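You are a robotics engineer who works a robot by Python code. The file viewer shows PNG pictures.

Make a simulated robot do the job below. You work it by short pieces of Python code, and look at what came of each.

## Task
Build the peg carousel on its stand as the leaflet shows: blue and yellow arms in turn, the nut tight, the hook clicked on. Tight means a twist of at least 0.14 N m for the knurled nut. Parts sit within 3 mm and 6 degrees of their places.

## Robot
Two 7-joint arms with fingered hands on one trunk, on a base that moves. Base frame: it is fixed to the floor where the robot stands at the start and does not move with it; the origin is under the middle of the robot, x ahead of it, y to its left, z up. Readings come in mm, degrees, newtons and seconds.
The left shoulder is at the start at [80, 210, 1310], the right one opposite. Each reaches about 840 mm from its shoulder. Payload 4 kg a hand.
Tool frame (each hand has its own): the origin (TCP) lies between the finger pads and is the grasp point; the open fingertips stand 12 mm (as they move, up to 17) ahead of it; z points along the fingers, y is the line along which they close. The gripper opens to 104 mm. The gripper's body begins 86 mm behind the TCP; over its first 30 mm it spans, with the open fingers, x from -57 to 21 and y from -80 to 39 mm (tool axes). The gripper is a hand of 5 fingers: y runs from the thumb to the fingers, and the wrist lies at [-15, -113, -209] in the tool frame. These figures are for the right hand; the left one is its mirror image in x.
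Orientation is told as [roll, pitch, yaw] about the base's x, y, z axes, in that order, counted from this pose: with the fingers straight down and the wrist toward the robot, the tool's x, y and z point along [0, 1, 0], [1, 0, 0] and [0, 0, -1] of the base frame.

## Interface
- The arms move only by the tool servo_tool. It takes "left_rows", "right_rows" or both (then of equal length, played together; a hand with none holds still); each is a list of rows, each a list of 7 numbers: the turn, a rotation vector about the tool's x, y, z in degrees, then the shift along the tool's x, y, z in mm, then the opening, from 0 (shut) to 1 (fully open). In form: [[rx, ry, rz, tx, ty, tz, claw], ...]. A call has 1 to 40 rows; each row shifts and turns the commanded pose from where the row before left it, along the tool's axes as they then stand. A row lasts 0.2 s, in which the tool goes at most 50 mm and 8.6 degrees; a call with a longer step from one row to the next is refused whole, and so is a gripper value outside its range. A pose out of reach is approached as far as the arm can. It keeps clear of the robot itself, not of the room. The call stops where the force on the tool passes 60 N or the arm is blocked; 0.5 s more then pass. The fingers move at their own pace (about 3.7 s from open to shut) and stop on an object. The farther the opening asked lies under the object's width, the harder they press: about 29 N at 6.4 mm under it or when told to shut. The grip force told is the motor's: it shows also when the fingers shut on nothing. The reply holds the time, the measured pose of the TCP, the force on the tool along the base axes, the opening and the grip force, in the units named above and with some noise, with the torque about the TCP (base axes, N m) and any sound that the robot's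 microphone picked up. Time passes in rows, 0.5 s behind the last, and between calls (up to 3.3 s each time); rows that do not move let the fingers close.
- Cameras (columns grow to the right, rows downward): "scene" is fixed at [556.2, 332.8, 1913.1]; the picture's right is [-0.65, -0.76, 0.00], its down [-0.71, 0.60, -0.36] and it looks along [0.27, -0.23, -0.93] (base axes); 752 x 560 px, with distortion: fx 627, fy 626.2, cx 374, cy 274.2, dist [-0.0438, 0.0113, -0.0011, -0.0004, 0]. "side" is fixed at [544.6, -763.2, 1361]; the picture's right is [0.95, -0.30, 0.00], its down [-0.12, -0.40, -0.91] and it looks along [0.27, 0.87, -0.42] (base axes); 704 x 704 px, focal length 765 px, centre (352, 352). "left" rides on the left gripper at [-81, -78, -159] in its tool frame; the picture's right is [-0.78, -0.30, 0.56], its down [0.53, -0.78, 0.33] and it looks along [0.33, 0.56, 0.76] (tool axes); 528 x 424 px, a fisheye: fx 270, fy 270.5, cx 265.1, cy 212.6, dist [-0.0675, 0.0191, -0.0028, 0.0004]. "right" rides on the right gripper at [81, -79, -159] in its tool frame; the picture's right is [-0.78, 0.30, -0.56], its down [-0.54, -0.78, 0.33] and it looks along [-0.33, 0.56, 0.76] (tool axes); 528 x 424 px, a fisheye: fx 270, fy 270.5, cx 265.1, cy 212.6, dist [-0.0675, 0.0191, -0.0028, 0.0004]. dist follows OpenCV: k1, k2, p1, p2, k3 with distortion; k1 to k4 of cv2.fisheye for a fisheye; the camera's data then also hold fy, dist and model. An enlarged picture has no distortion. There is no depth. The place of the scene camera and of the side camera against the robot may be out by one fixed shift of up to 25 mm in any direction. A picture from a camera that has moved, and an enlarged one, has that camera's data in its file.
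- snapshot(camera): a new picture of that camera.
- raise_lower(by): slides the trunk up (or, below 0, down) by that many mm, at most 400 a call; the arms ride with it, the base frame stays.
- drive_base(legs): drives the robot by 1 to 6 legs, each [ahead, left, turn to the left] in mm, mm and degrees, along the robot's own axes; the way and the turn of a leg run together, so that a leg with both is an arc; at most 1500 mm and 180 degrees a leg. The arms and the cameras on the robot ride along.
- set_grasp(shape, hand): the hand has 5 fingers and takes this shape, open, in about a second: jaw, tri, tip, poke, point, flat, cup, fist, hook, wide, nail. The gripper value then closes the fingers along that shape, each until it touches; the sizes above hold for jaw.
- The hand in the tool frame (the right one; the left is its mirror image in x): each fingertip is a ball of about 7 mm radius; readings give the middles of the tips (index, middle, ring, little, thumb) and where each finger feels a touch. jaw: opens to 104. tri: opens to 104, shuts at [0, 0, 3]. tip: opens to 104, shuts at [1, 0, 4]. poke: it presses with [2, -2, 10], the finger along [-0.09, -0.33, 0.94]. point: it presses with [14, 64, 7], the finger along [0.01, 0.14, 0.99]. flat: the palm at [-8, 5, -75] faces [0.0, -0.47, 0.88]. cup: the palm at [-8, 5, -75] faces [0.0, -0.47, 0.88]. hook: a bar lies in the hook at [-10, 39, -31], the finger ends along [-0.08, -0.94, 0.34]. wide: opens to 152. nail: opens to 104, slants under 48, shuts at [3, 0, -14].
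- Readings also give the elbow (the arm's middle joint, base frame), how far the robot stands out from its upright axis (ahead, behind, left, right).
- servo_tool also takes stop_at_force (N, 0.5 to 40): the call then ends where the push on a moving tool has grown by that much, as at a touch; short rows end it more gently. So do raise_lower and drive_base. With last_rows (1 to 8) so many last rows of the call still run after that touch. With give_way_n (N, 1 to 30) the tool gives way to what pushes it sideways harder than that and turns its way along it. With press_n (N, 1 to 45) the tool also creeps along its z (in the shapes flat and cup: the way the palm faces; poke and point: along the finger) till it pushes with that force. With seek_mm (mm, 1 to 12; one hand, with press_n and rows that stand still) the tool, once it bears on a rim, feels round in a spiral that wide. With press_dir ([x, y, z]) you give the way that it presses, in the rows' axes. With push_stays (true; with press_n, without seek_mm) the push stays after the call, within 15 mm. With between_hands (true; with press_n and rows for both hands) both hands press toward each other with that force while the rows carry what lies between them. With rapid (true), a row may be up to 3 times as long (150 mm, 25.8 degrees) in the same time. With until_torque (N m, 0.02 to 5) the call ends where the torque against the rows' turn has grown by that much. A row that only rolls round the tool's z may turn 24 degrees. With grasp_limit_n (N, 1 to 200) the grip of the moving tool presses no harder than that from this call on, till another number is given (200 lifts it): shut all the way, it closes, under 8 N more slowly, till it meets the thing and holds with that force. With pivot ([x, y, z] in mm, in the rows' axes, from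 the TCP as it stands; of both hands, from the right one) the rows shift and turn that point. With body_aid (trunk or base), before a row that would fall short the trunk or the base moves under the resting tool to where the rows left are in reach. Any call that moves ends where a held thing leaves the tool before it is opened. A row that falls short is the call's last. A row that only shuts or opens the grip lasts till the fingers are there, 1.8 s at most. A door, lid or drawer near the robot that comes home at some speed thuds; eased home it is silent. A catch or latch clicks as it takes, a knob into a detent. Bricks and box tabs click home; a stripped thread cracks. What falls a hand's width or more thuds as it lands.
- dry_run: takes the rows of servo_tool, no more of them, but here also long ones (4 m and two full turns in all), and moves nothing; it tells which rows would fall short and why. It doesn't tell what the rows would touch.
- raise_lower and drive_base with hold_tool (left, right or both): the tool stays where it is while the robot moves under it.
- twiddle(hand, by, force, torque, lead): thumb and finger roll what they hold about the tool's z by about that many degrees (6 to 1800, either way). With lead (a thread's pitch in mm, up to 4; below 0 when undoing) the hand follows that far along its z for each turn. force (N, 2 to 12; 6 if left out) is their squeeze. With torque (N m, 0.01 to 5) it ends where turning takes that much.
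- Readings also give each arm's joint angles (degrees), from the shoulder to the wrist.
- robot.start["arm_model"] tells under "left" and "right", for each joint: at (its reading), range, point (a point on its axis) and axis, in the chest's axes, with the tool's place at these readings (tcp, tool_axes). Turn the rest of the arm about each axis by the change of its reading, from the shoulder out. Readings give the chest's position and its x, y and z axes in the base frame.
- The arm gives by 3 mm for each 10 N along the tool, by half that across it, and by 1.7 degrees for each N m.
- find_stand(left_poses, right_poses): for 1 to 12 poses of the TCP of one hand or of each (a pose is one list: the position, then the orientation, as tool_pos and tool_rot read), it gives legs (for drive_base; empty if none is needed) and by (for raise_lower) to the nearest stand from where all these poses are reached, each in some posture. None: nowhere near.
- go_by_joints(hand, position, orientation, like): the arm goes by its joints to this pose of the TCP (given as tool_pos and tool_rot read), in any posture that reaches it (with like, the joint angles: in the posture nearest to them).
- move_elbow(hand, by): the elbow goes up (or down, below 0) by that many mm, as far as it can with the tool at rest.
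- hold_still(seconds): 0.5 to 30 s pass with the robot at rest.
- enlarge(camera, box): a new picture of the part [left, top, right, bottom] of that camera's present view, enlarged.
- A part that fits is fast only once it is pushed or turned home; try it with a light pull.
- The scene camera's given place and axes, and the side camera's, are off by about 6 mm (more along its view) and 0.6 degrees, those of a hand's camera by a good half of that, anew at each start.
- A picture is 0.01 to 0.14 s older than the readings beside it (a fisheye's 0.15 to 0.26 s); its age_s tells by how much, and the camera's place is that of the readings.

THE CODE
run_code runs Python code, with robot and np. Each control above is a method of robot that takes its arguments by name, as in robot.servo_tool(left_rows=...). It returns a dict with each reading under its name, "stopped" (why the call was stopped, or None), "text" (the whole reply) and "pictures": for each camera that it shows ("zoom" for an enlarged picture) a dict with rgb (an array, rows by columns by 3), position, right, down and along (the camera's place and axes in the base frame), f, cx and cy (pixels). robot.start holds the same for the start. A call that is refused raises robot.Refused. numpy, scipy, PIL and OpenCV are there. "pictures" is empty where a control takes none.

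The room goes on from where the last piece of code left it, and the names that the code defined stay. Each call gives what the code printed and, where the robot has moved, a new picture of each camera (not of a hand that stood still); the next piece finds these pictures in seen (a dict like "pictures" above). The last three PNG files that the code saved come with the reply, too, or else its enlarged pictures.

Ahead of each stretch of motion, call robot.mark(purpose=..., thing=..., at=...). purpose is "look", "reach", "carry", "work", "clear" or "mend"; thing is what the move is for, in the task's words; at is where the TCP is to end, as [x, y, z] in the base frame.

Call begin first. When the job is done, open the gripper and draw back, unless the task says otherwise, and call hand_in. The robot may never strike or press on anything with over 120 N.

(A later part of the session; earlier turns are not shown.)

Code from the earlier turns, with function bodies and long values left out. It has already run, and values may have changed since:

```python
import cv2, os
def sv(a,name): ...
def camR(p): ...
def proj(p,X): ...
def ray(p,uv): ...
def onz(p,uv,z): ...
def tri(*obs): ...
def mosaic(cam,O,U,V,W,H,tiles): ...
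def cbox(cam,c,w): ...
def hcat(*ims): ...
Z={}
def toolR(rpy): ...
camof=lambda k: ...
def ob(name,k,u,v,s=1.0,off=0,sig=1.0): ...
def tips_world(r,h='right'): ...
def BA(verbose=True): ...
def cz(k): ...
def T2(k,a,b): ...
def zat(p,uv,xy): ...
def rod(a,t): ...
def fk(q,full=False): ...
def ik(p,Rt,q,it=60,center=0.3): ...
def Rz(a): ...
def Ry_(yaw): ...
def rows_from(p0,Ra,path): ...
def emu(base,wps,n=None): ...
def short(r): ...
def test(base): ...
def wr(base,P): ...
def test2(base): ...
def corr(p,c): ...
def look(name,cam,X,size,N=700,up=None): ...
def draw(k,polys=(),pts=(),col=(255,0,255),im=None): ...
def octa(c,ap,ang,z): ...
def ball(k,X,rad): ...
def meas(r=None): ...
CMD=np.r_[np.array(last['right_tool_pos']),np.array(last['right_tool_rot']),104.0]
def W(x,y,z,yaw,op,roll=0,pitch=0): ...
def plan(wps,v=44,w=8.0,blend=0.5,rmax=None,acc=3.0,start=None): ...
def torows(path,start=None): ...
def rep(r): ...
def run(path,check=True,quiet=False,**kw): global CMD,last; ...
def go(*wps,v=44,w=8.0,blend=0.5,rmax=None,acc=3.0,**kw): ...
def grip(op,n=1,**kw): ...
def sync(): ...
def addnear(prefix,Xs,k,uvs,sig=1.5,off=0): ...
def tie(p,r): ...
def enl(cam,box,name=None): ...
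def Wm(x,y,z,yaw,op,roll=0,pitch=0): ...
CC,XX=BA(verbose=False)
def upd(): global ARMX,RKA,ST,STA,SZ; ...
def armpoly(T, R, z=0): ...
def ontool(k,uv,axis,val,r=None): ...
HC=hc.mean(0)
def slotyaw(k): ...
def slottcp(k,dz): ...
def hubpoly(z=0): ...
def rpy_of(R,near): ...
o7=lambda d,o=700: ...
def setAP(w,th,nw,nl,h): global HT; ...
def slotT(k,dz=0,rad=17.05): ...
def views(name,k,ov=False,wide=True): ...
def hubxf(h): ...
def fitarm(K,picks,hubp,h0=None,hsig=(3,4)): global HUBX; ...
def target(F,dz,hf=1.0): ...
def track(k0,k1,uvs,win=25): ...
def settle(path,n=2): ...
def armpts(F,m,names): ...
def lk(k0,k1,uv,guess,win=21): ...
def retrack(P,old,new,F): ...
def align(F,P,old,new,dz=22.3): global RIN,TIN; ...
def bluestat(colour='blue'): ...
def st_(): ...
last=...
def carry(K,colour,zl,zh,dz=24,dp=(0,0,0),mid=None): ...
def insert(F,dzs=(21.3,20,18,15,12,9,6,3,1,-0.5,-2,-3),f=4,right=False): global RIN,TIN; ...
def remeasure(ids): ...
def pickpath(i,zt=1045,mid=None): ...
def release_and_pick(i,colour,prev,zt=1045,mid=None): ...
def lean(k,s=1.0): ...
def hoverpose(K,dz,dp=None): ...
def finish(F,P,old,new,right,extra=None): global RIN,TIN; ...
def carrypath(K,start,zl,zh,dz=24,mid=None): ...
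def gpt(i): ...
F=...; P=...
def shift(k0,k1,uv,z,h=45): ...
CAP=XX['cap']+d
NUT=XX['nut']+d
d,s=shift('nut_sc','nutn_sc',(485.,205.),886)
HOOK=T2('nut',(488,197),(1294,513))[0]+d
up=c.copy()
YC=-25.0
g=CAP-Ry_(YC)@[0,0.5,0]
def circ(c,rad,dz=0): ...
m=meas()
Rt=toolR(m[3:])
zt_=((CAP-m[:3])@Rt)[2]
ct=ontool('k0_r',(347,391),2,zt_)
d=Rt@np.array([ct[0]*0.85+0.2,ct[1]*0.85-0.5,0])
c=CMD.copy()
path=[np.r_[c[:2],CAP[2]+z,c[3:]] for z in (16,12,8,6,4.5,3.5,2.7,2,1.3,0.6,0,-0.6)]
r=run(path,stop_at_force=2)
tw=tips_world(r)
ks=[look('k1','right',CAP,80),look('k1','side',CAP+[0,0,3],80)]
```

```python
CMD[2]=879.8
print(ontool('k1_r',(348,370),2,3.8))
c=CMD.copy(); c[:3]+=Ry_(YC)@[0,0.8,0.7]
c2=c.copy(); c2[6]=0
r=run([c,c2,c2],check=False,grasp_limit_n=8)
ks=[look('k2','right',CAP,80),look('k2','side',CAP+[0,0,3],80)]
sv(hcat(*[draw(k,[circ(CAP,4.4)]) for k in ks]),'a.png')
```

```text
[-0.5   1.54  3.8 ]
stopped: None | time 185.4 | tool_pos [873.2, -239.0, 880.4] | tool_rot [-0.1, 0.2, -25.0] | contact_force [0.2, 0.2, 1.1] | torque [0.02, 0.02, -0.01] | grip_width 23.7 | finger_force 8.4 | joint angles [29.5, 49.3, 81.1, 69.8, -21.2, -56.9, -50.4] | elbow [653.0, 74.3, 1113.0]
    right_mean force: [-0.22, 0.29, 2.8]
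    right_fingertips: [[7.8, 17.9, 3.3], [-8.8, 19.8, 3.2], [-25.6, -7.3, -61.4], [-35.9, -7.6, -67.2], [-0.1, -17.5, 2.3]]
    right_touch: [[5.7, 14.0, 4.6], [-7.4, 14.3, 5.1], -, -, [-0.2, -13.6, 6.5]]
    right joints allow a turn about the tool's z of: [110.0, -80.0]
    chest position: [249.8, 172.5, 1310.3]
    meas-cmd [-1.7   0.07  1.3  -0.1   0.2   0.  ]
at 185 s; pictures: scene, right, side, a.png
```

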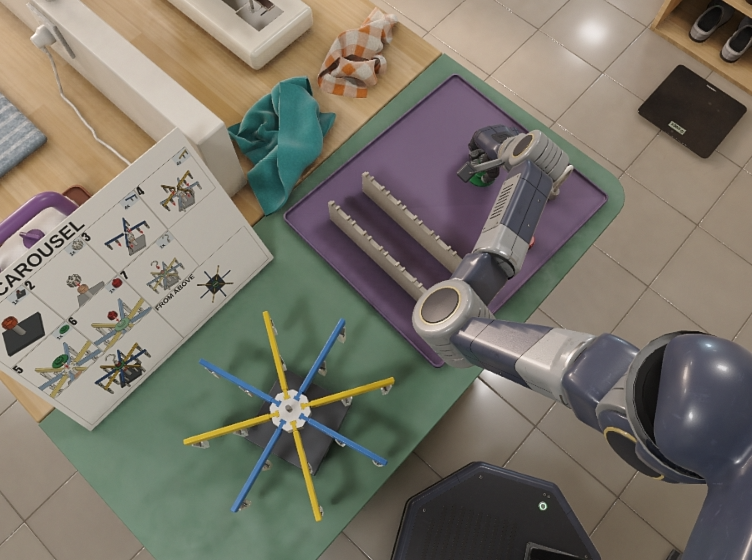

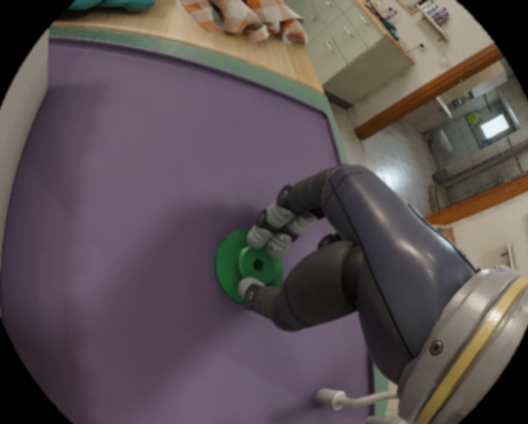

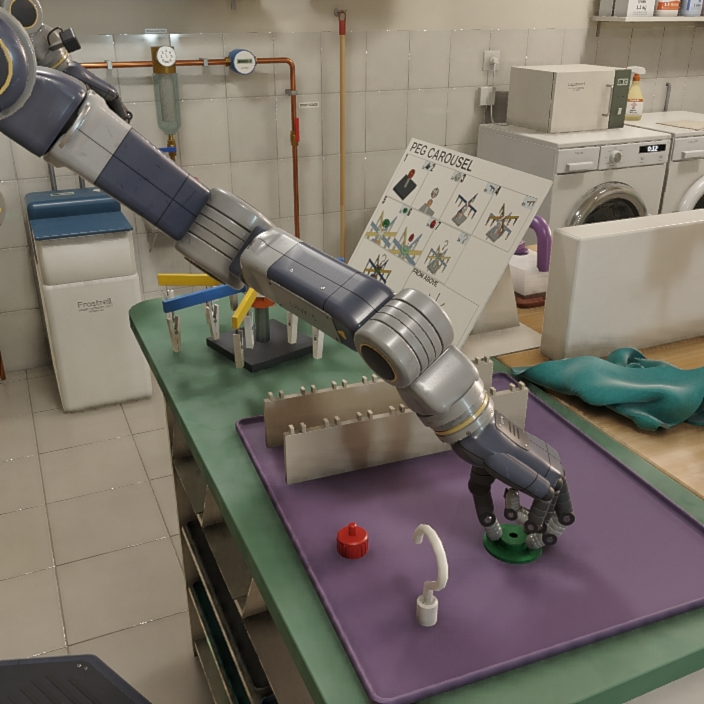

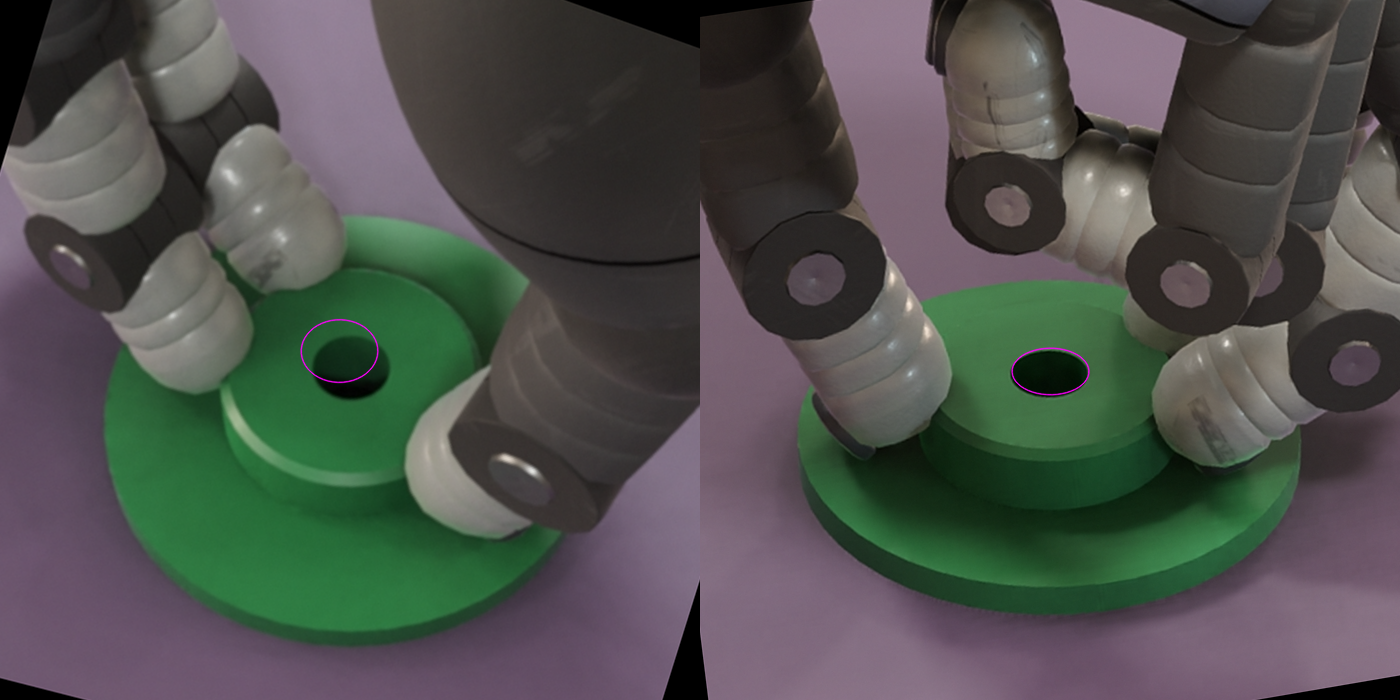

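```python
c=CMD.copy()
r=run([c+[0,0,z,0,0,0,0] for z in (3,8,14)],check=False)
m=meas()
ks=[look('k3','right',m[:3]-[0,0,4],80),look('k3','side',m[:3]-[0,0,4],80)]
sv(hcat(*[draw(k) for k in ks]),'a.png')
```

```text
stopped: stopped in row 3 (right hand): the held thing left the tool; the commanded pose is now the measured one | time 186.5 | tool_pos [873.6, -239.3, 893.8] | tool_rot [-0.1, 0.2, -25.0] | contact_force [-0.3, 0.1, -0.1] | torque [0.02, -0.03, 0.02] | grip_width 12.6 | finger_force 0.0 | joint angles [29.0, 50.1, 80.4, 71.8, -22.0, -59.0, -49.8] | elbow [653.0, 76.2, 1116.4]
    right_fingertips: [[9.3, 12.5, 4.0], [-9.5, 15.6, 4.1], [-25.1, -6.6, -58.7], [-35.3, -8.3, -63.3], [-0.2, -12.3, 3.2]]
    right joints allow a turn about the tool's z of: [110.0, -90.0]
    chest position: [250.2, 172.3, 1310.2]
    stopped in row 3 (right hand): the held thing left the tool; the commanded pose is now the measured one
    meas-cmd [-1.3  -0.23  0.7  -0.1   0.2   0.  ]
at 187 s; pictures: scene, right, side, a.png
```

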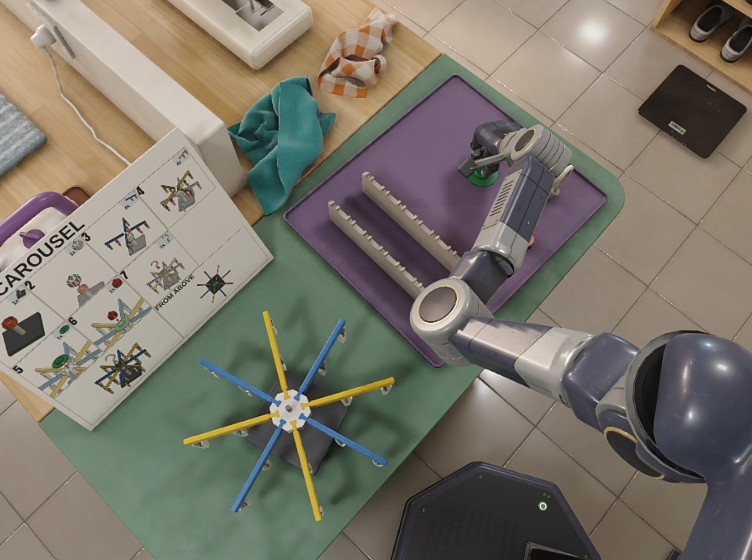

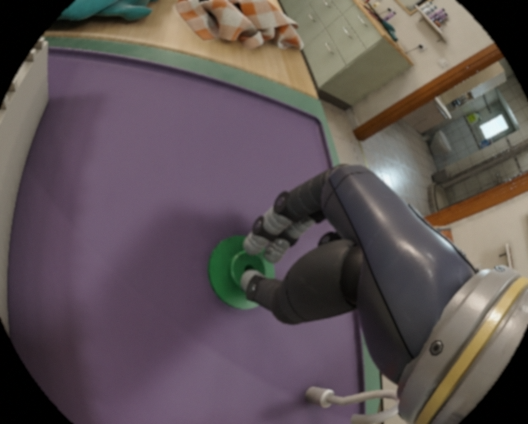

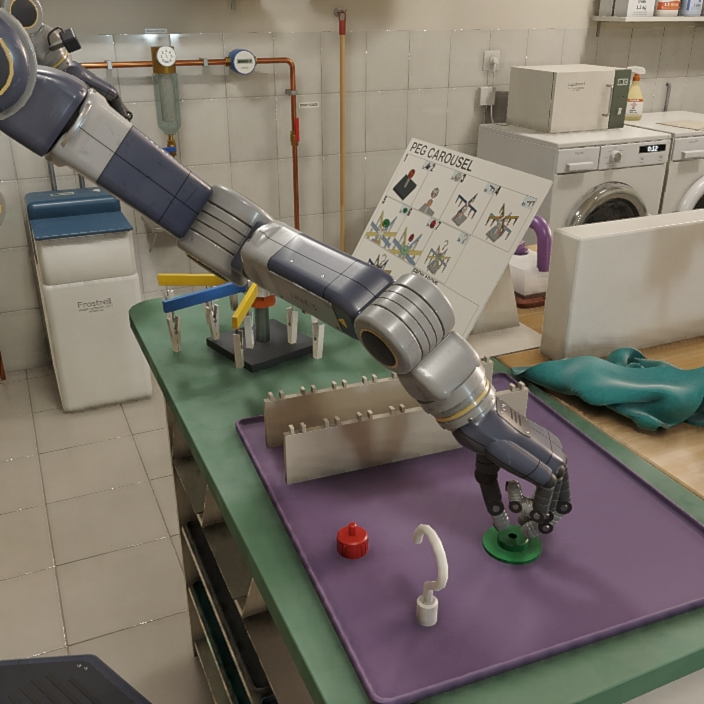

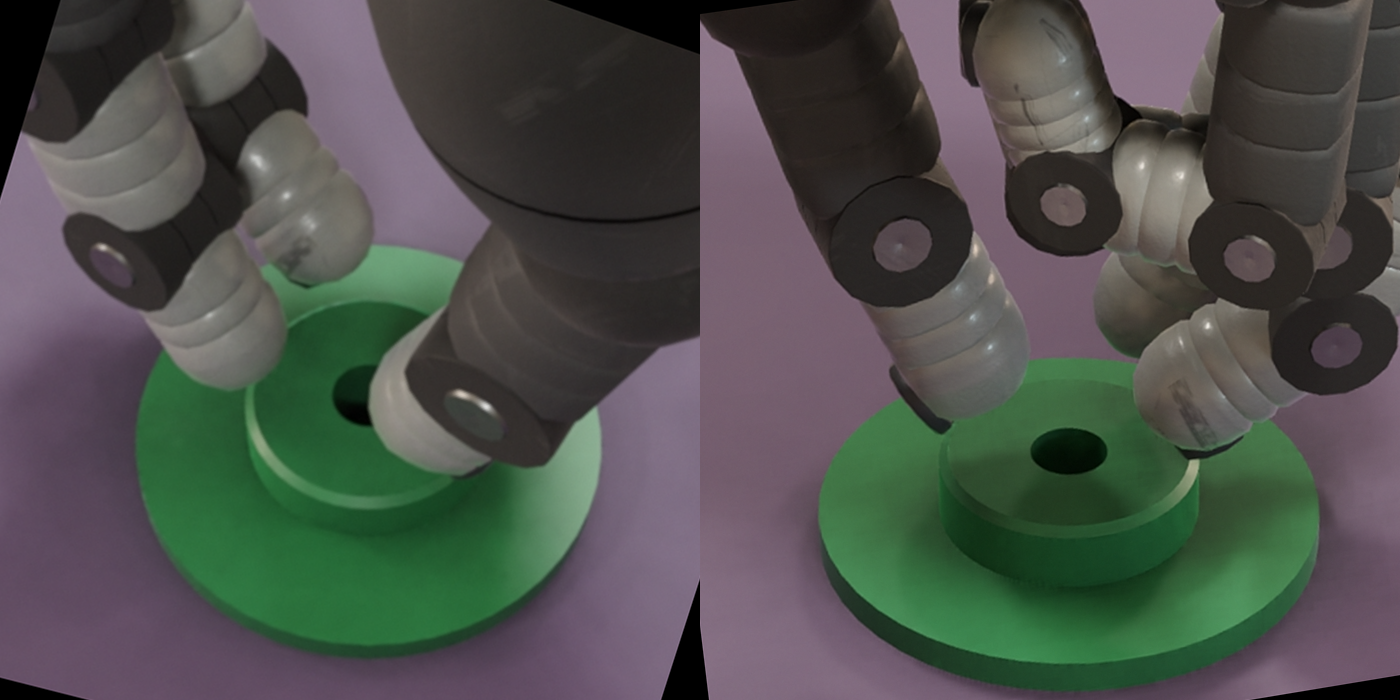

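```python
sync(); CMD[6]=104
robot.mark(purpose='mend',thing='green cap',at=[float(CAP[0]),float(CAP[1]),870])
last=robot.set_grasp(shape='nail',hand='right'); rep(last)
r=grip(41,n=2); tw=tips_world(r)
m=meas()
ks=[look('k4','right',m[:3]-[0,0,4],90),look('k4','side',m[:3]-[0,0,2],100)]
sv(hcat(*[draw(k,[ball(k,tw[i],7) for i in (0,4)]) for k in ks]),'a.png')
```

```text
stopped: None | time 187.6 | tool_pos [873.4, -239.5, 893.9] | tool_rot [-0.1, 0.2, -25.0] | contact_force [0.0, -0.6, 0.9] | torque [0.01, 0.0, -0.02] | grip_width 95.6 | finger_force 0.0 | joint angles [29.0, 50.1, 80.4, 71.8, -22.0, -59.0, -49.8] | elbow [653.0, 76.2, 1116.4]
    right_fingertips: [[1.7, 57.4, 3.7], [-8.8, -5.7, -44.4], [-24.9, -6.9, -54.3], [-36.6, -7.3, -61.6], [-0.3, -56.5, 1.6]]
    chest position: [250.2, 172.2, 1310.2]
stopped: None | time 189.9 | tool_pos [873.4, -239.6, 893.8] | tool_rot [-0.1, 0.2, -25.0] | contact_force [-0.5, -0.8, -0.6] | torque [-0.02, -0.03, -0.03] | grip_width 40.9 | finger_force 0.0 | joint angles [29.0, 50.1, 80.4, 71.8, -22.0, -59.0, -49.8] | elbow [653.0, 76.2, 1116.4]
    right_mean force: [0.16, 0.01, -0.03]
    right_fingertips: [[2.7, 28.1, -13.2], [-8.5, -4.4, -46.9], [-24.5, -7.0, -55.6], [-36.9, -8.2, -62.2], [0.7, -27.7, -14.7]]
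    right joints allow a turn about the tool's z of: [110.0, -90.0]
    chest position: [250.2, 172.2, 1310.2]
    meas-cmd [-0.2 -0.3  0.   0.   0.   0. ]
at 190 s; pictures: scene, right, side, a.png
```

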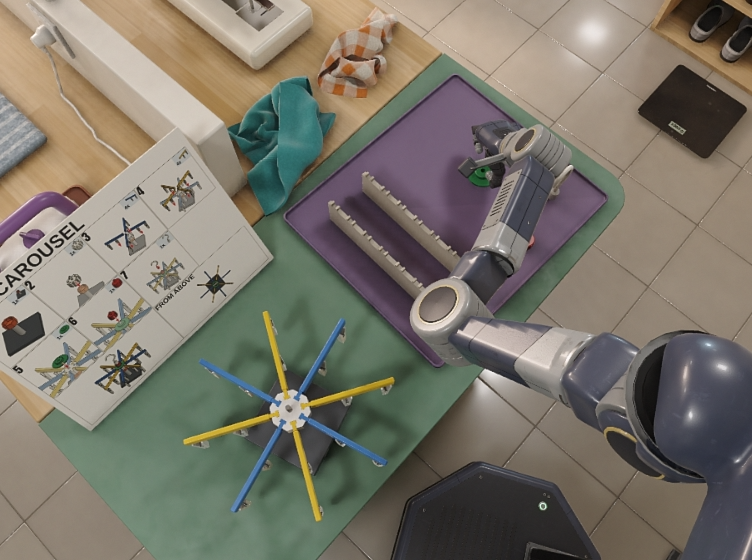

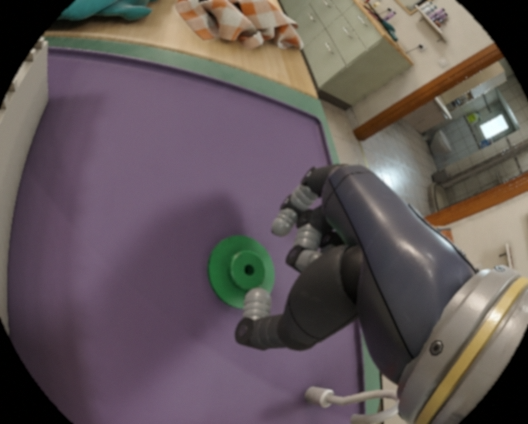

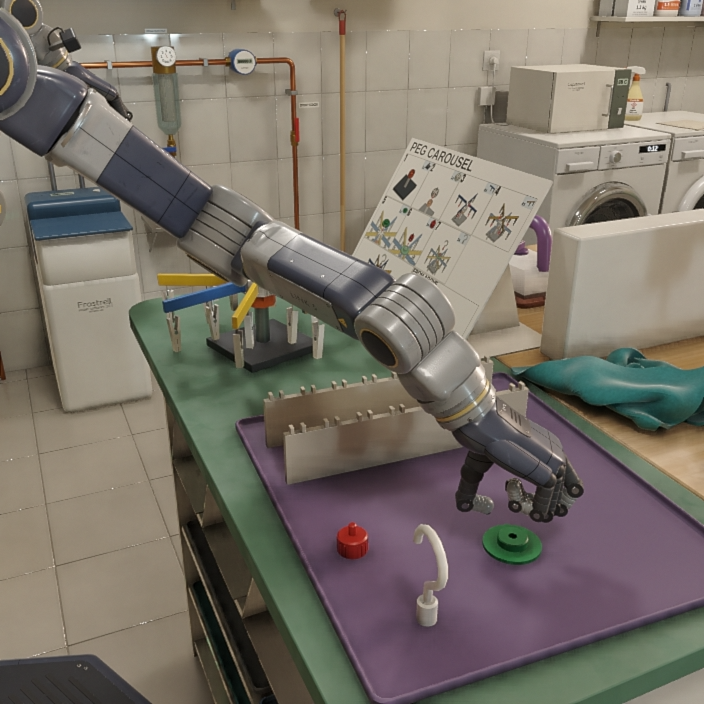

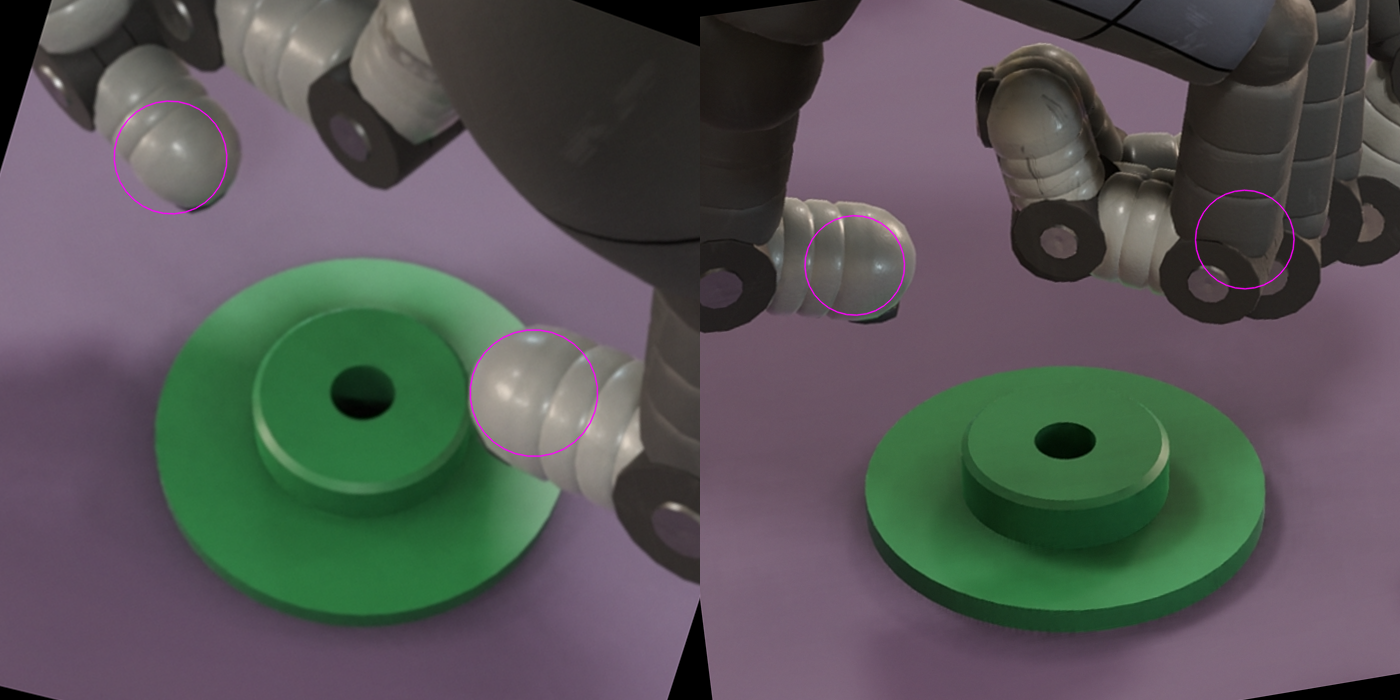

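```python
print(CMD)
print(last['text'])
k=look('m1','right',(875,-241,877),110)
k2=look('m1','side',(875,-241,880),110)
k3=look('m1','scene',(875,-241,880),140)
print(k,k2,k3)
import inspect
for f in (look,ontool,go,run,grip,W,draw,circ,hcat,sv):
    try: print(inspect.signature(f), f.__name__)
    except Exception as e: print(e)
```

```text
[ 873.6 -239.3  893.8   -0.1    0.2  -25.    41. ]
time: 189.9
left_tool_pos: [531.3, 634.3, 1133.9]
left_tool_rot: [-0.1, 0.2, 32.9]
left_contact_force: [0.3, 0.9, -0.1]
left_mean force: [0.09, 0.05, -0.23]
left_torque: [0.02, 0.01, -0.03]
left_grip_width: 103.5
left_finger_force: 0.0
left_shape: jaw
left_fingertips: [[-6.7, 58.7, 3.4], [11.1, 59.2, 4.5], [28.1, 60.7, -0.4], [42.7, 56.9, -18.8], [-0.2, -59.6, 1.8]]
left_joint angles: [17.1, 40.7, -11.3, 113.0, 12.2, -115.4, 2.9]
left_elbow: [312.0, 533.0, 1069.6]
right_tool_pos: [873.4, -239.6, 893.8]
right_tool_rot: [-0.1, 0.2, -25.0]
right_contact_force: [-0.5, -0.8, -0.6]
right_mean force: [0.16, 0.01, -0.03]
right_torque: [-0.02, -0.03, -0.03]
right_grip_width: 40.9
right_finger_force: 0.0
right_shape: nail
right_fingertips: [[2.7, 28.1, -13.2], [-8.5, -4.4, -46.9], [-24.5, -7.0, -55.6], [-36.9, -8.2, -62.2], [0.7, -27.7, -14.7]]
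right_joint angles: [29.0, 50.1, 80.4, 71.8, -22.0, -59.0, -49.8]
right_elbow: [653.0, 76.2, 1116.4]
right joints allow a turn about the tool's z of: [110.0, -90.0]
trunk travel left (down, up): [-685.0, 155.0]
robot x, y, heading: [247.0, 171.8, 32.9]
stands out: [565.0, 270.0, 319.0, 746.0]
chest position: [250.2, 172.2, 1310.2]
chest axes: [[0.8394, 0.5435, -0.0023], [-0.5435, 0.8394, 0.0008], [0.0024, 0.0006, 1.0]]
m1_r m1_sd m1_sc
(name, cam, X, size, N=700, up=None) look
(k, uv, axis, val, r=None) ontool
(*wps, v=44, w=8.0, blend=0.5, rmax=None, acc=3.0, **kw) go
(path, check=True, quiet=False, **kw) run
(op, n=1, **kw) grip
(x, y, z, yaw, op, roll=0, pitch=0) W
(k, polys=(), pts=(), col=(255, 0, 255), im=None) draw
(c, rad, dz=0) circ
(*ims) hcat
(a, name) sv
at 190 s; pictures: 758_zoom.png, 759_zoom.png, 760_zoom.png
```

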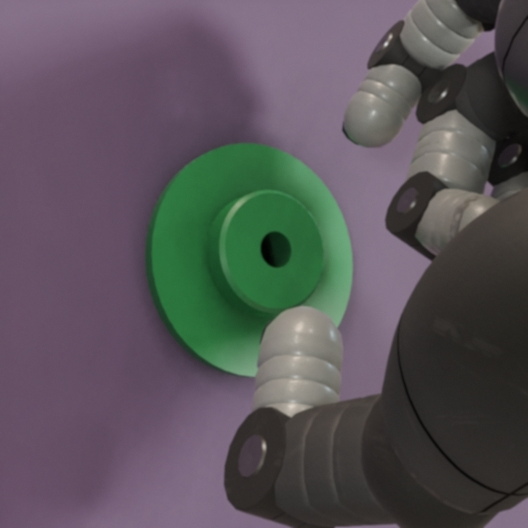

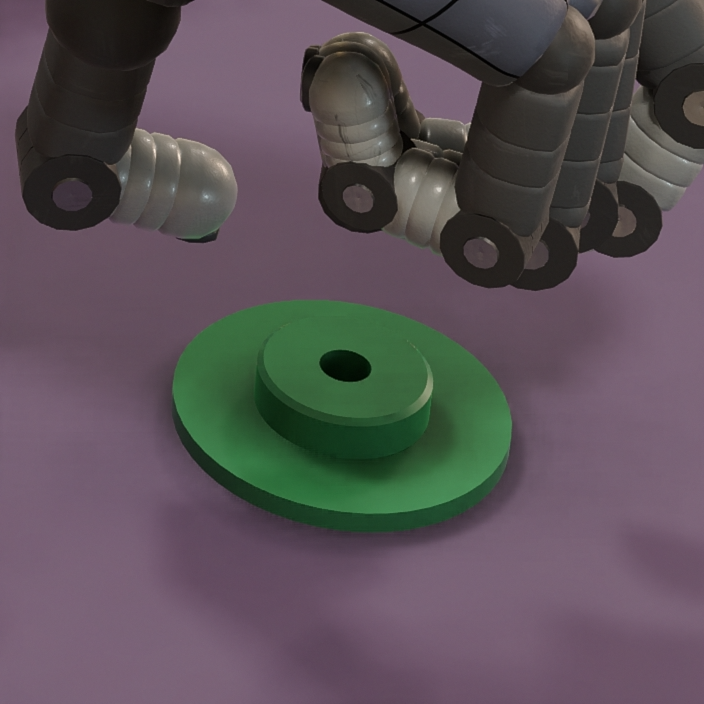

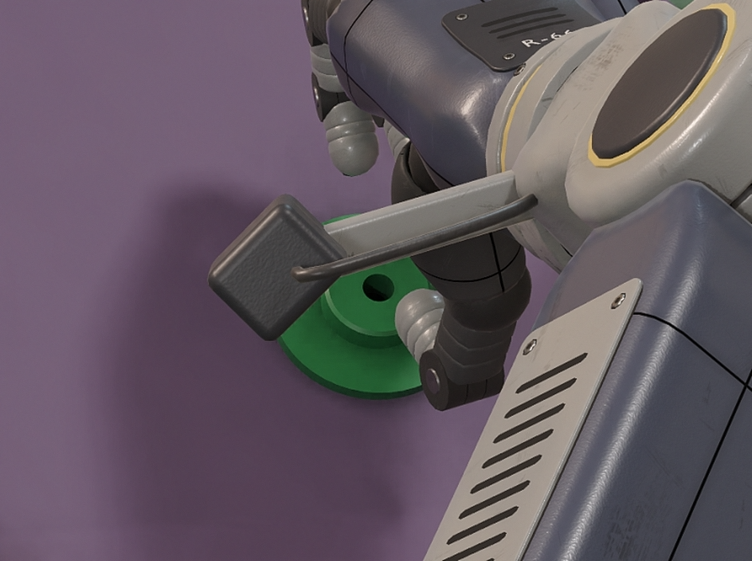

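```python
print(ontool('k4_r',(363,392),2,16.4), onz(cz('k4_r'),(363,392),877.4), onz(cz('k4_sd'),(365,440),877.4))
T=tips_world(last); print(np.round(T,1))
ims=[draw(k,pts=[T[0],T[4]]) for k in ('m1_r','m1_sd','m1_sc')]
sv(hcat(*ims)[:, :2000],'a.png')
```

```text
[-1.59 -0.55 16.4 ] [ 872.17 -240.82  877.4 ] [ 874.01 -242.71  877.4 ]
[[ 900.1 -249.   906.9]
 [ 866.  -245.4  940.7]
 [ 856.9 -258.8  949.5]
 [ 850.6 -269.6  956.1]
 [ 848.6 -227.3  908.6]]
at 190 s; pictures: a.png
```

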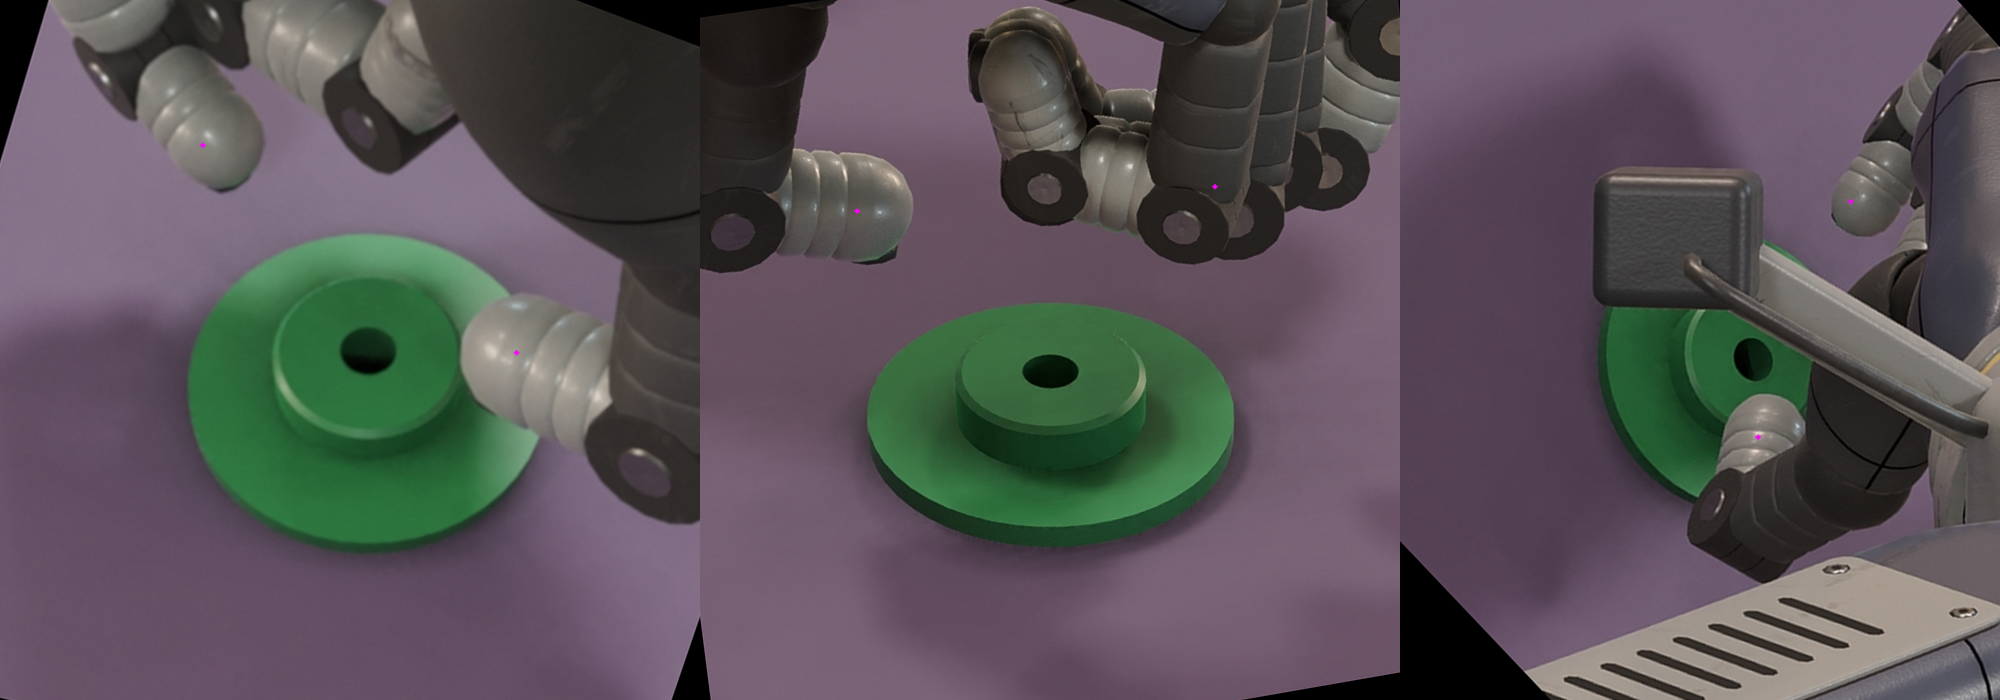

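```python
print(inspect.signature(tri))
try:
    print('cap', tri([(cz('m1_sd'),(350,371)),(cz('m1_sc'),(353,360))]))
except Exception as e:
    print(e)
    print('cap', tri(cz('m1_sd'),(350,371),cz('m1_sc'),(353,360)))
for zz in (15,16.4,18): print(ontool('m1_r',(368,351),2,zz))
for xx in (0,-1.5,-3): print('DIP',ontool('m1_r',(358,127),0,xx))
print('idx',ontool('m1_r',(220,147),2,-13.2),'th',ontool('m1_r',(512,345),2,-14.7))
print('nail idx',ontool('m1_r',(226,190),2,-6))
```

```text
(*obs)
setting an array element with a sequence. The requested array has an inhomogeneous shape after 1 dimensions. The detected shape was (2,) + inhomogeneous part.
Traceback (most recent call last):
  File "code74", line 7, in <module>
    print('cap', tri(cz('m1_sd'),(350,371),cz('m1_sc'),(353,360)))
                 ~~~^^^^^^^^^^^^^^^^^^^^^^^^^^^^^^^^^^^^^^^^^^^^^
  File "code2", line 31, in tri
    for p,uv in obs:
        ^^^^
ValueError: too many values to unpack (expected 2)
at 190 s; pictures: none, as the robot has not moved
```

```python
print('cap', tri((cz('m1_sd'),(350,371)),(cz('m1_sc'),(353,360))))
print('thumb', tri((cz('m1_sd'),(163,205)),(cz('m1_sc'),(365,430))))
for zz in (15,16.4,18): print(ontool('m1_r',(368,351),2,zz))
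for xx in (0,-1.5,-3): print('DIP',ontool('m1_r',(358,127),0,xx))
print('idx',ontool('m1_r',(220,147),2,-13.2),'th',ontool('m1_r',(512,345),2,-14.7))
print('nail idx',ontool('m1_r',(226,190),2,-6))
```

```text
cap (array([ 873.77, -242.97,  877.62]), [0.0, 0.0])
thumb (array([ 849.55, -228.05,  909.93]), [0.2, 0.2])
[-0.83 -1.15 15.  ]
[-1.49 -0.56 16.4 ]
[-2.25  0.12 18.  ]
DIP [  0.     0.3  -35.38]
DIP [ -1.5    1.67 -33.15]
DIP [ -3.     3.04 -30.91]
idx [  1.29  25.91 -13.2 ] th [  0.19 -26.62 -14.7 ]
nail idx [ 2.52 24.3  -6.  ]
at 190 s; pictures: none, as the robot has not moved
```

```python
robot.mark(purpose='reach',thing='green cap',at=[872.2,-242.9,863])
r=go(W(872.2,-243.0,882,-25,41),W(872.2,-243.0,868,-25,41),v=12)
print(meas())
look('m2','right',(873,-242.5,875),100);look('m2','side',(874,-243,875),100)
sv(hcat(draw('m2_r'),draw('m2_sd')),'a.png')
```

```text
stopped: None | time 191.5 | tool_pos [872.9, -243.8, 868.1] | tool_rot [-0.1, 0.2, -25.0] | contact_force [-0.6, -0.5, 0.0] | torque [0.01, 0.01, 0.01] | grip_width 41.0 | finger_force 0.1 | joint angles [30.7, 48.1, 80.6, 67.8, -19.9, -55.4, -50.7] | elbow [649.4, 67.3, 1107.1]
    right_fingertips: [[2.7, 28.1, -13.2], [-8.5, -4.4, -46.9], [-24.4, -7.0, -55.5], [-36.9, -8.2, -62.2], [0.8, -28.7, -14.3]]
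    right joints allow a turn about the tool's z of: [110.0, -80.0]
    chest position: [250.2, 172.2, 1310.2]
    meas-cmd [ 0.7 -0.8  0.1 -0.1  0.2  0. ]
[ 872.9 -243.8  868.1   -0.1    0.2  -25. ]
at 192 s; pictures: scene, right, side, a.png
```

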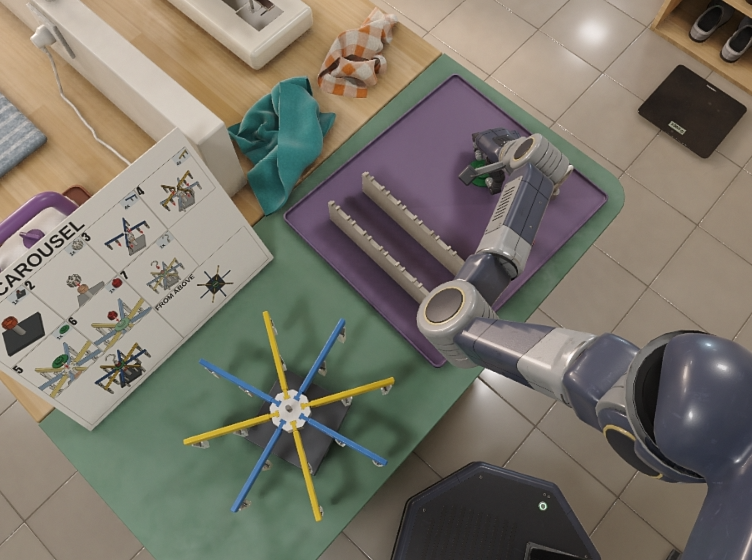

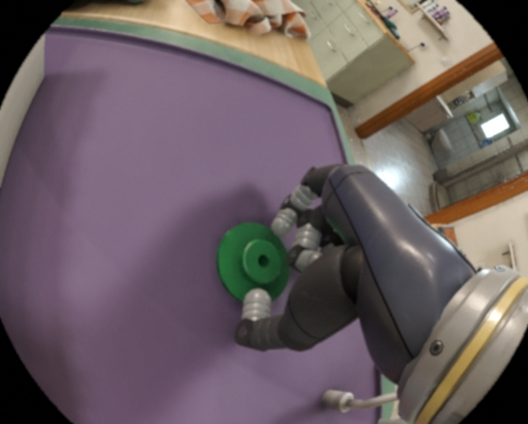

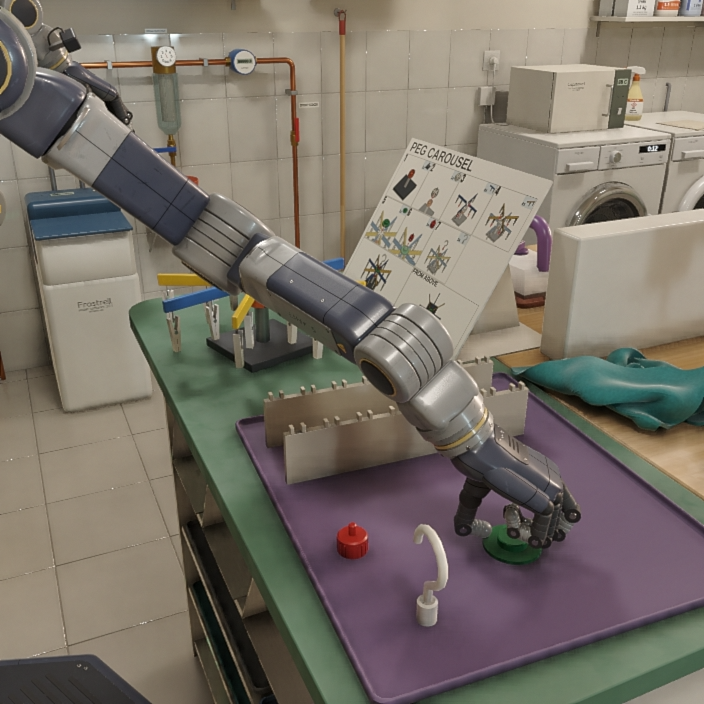

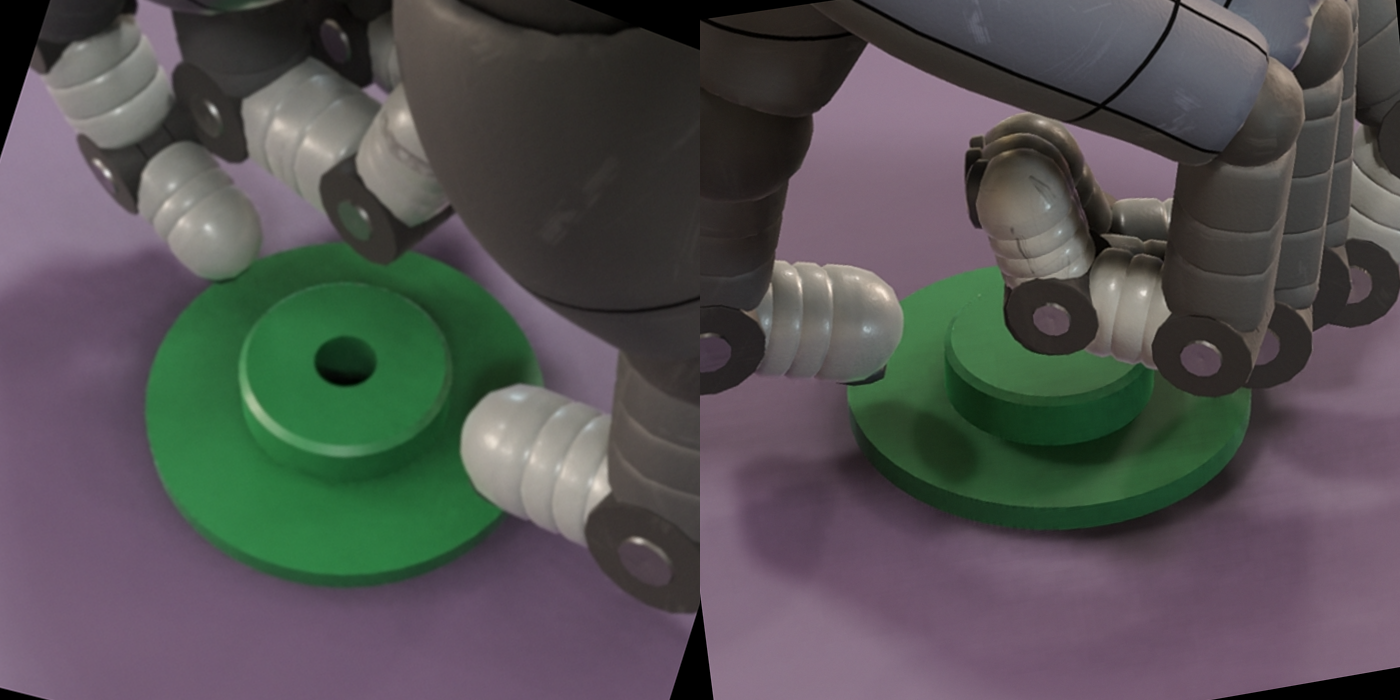

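```python
for zz in (-7,-8.3,-9.5): print(ontool('m2_r',(345,361),2,zz))
print('idx',ontool('m2_r',(216,232),2,-13.2),'th',ontool('m2_r',(518,440),2,-14.3))
```

```text
[ 2.01  0.46 -7.  ]
[ 2.7  -0.19 -8.3 ]
[ 3.33 -0.78 -9.5 ]
idx [  0.84  27.29 -13.2 ] th [  0.08 -28.21 -14.3 ]
at 192 s; pictures: none, as the robot has not moved
```

```python
r=go(W(872.5,-242.2,860,-25,41),v=1.3,stop_at_force=3)
print(last['text'][last['text'].find('right_tool_pos'):][:900])
look('m3','right',(873,-242.5,875),100);look('m3','side',(874,-243,875),100)
sv(hcat(draw('m3_r'),draw('m3_sd')),'a.png')
```

```text
stopped: stopped in row 10 (right hand): the force on the tool changed by as much as was asked; the commanded pose now lies on the row's line, as far along as the tool got | time 194.2 | tool_pos [872.8, -241.7, 861.5] | tool_rot [-0.1, 0.1, -25.0] | contact_force [0.1, 1.3, 0.7] | torque [-0.02, -0.02, -0.02] | grip_width 41.1 | finger_force 0.0 | joint angles [30.7, 47.4, 80.6, 67.1, -19.3, -54.5, -50.7] | elbow [644.2, 68.4, 1104.0]
    right_fingertips: [[1.5, 28.0, -13.6], [-8.5, -4.4, -46.9], [-24.4, -7.0, -55.5], [-36.9, -8.2, -62.2], [0.8, -28.7, -14.3]]
    right_touch: [[5.1, 24.4, -6.2], -, -, -, -]
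    right joints allow a turn about the tool's z of: [110.0, -80.0]
    chest position: [250.0, 172.3, 1310.2]
    stopped in row 10 (right hand): the force on the tool changed by as much as was asked; the commanded pose now lies on the row's line, as far along as the tool got
    meas-cmd [ 0.3  0.5  1.5 -0.1  0.1  0. ]
right_tool_pos: [872.8, -241.7, 861.5]
right_tool_rot: [-0.1, 0.1, -25.0]
right_contact_force: [0.1, 1.3, 0.7]
right_torque: [-0.02, -0.02, -0.02]
right_grip_width: 41.1
right_finger_force: 0.0
right_shape: nail
right_fingertips: [[1.5, 28.0, -13.6], [-8.5, -4.4, -46.9], [-24.4, -7.0, -55.5], [-36.9, -8.2, -62.2], [0.8, -28.7, -14.3]]
right_touch: [[5.1, 24.4, -6.2], -, -, -, -]
right_joint angles: [30.7, 47.4, 80.6, 67.1, -19.3, -54.5, -50.7]
right_elbow: [644.2, 68.4, 1104.0]
right joints allow a turn about the tool's z of: [110.0, -80.0]
trunk travel left (down, up): [-685.0, 155.0]
robot x, y, heading: [247.0, 171.8, 32.9]
stands out: [565.0, 270.0, 319.0, 747.0]
chest position: [250.0, 172.3, 1310.2]
chest axes: [[0.8394, 0.5435, -0.0023], [-0.5435, 0.8394, 0.0006], [0.0023, 0.0007, 1.0]]
stopped in row 10 (right hand): the force on the tool changed by as much as was asked; the comm
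at 194 s; pictures: scene, right, side, a.png
```

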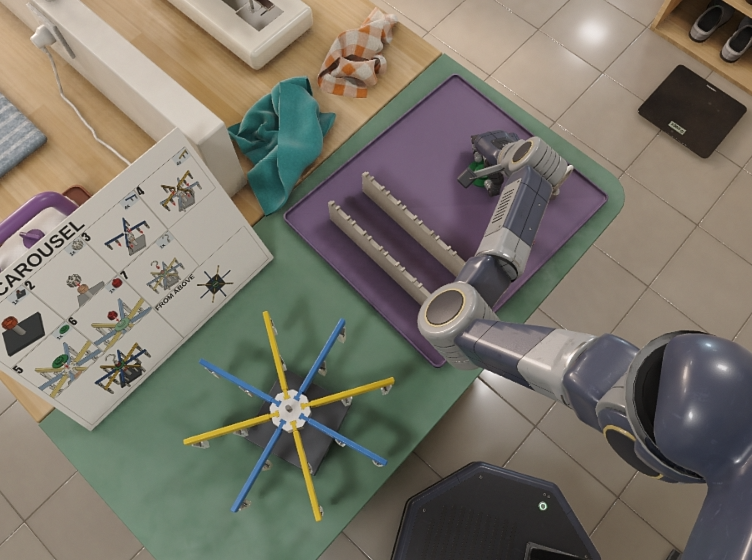

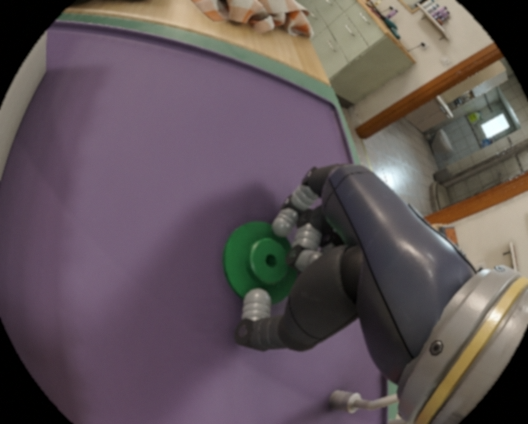

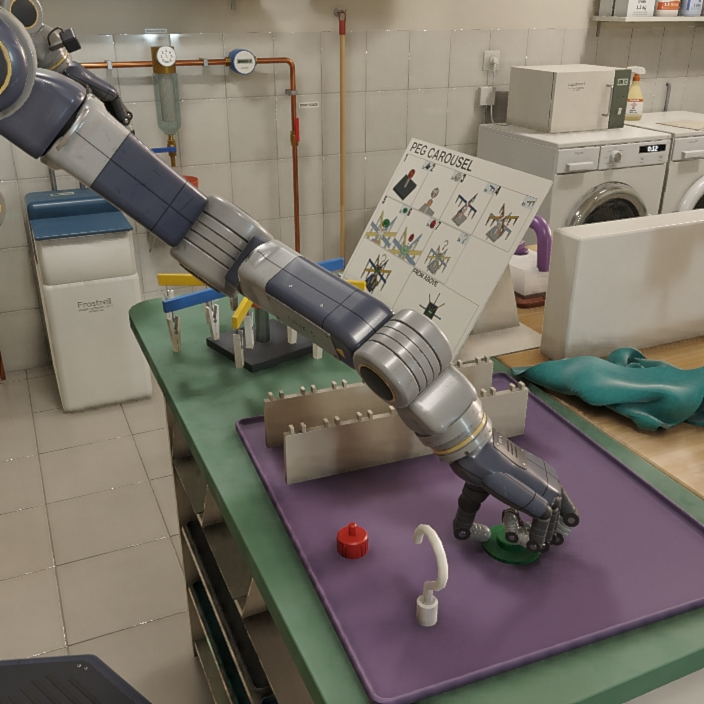

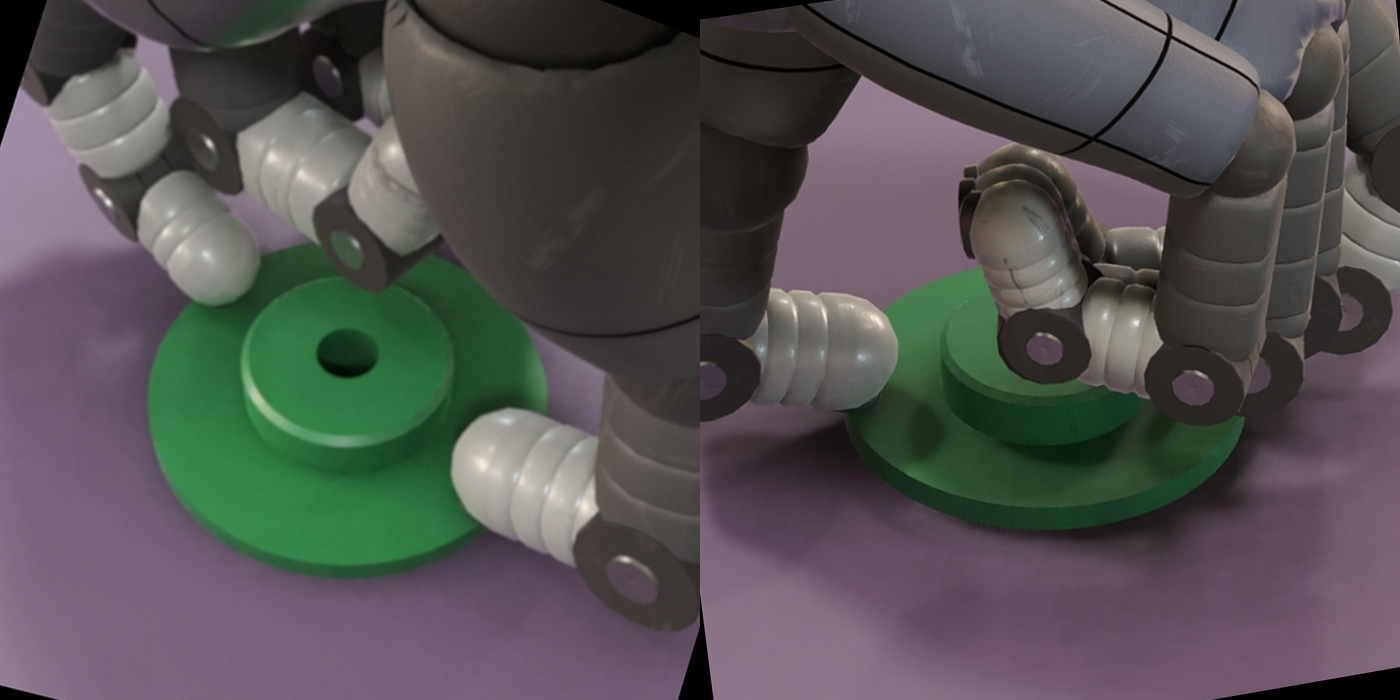

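```python
last=robot.servo_tool(right_rows=[[0,0,0,0,0,0,0.0],[0,0,0,0,0,0,0.0]],press_n=3,grasp_limit_n=5); rep(last)
print(meas())
look('m4','right',(873,-242.5,875),100);look('m4','side',(874,-243,875),100)
sv(hcat(draw('m4_r'),draw('m4_sd')),'a.png')
```

```text
stopped: None | time 196.1 | tool_pos [872.6, -241.4, 861.4] | tool_rot [-0.1, 0.1, -25.0] | contact_force [-0.3, -0.1, 2.6] | torque [0.01, -0.04, 0.02] | grip_width 22.6 | finger_force 5.1 | joint angles [30.6, 47.4, 80.6, 67.0, -19.3, -54.5, -50.6] | elbow [644.2, 68.4, 1104.0]
    right_mean force: [-0.44, -0.11, 3.04]
    right_fingertips: [[3.1, 17.6, -14.5], [-9.3, -3.7, -54.9], [-25.0, -7.5, -61.7], [-35.5, -7.8, -68.1], [1.7, -21.3, -15.3]]
    right_touch: [[3.3, 12.5, -12.1], -, -, -, [-0.4, -14.9, -9.8]]
    right joints allow a turn about the tool's z of: [110.0, -80.0]
    chest position: [249.7, 172.4, 1310.3]
[ 872.6 -241.4  861.4   -0.1    0.1  -25. ]
at 196 s; pictures: scene, right, side, a.png
```

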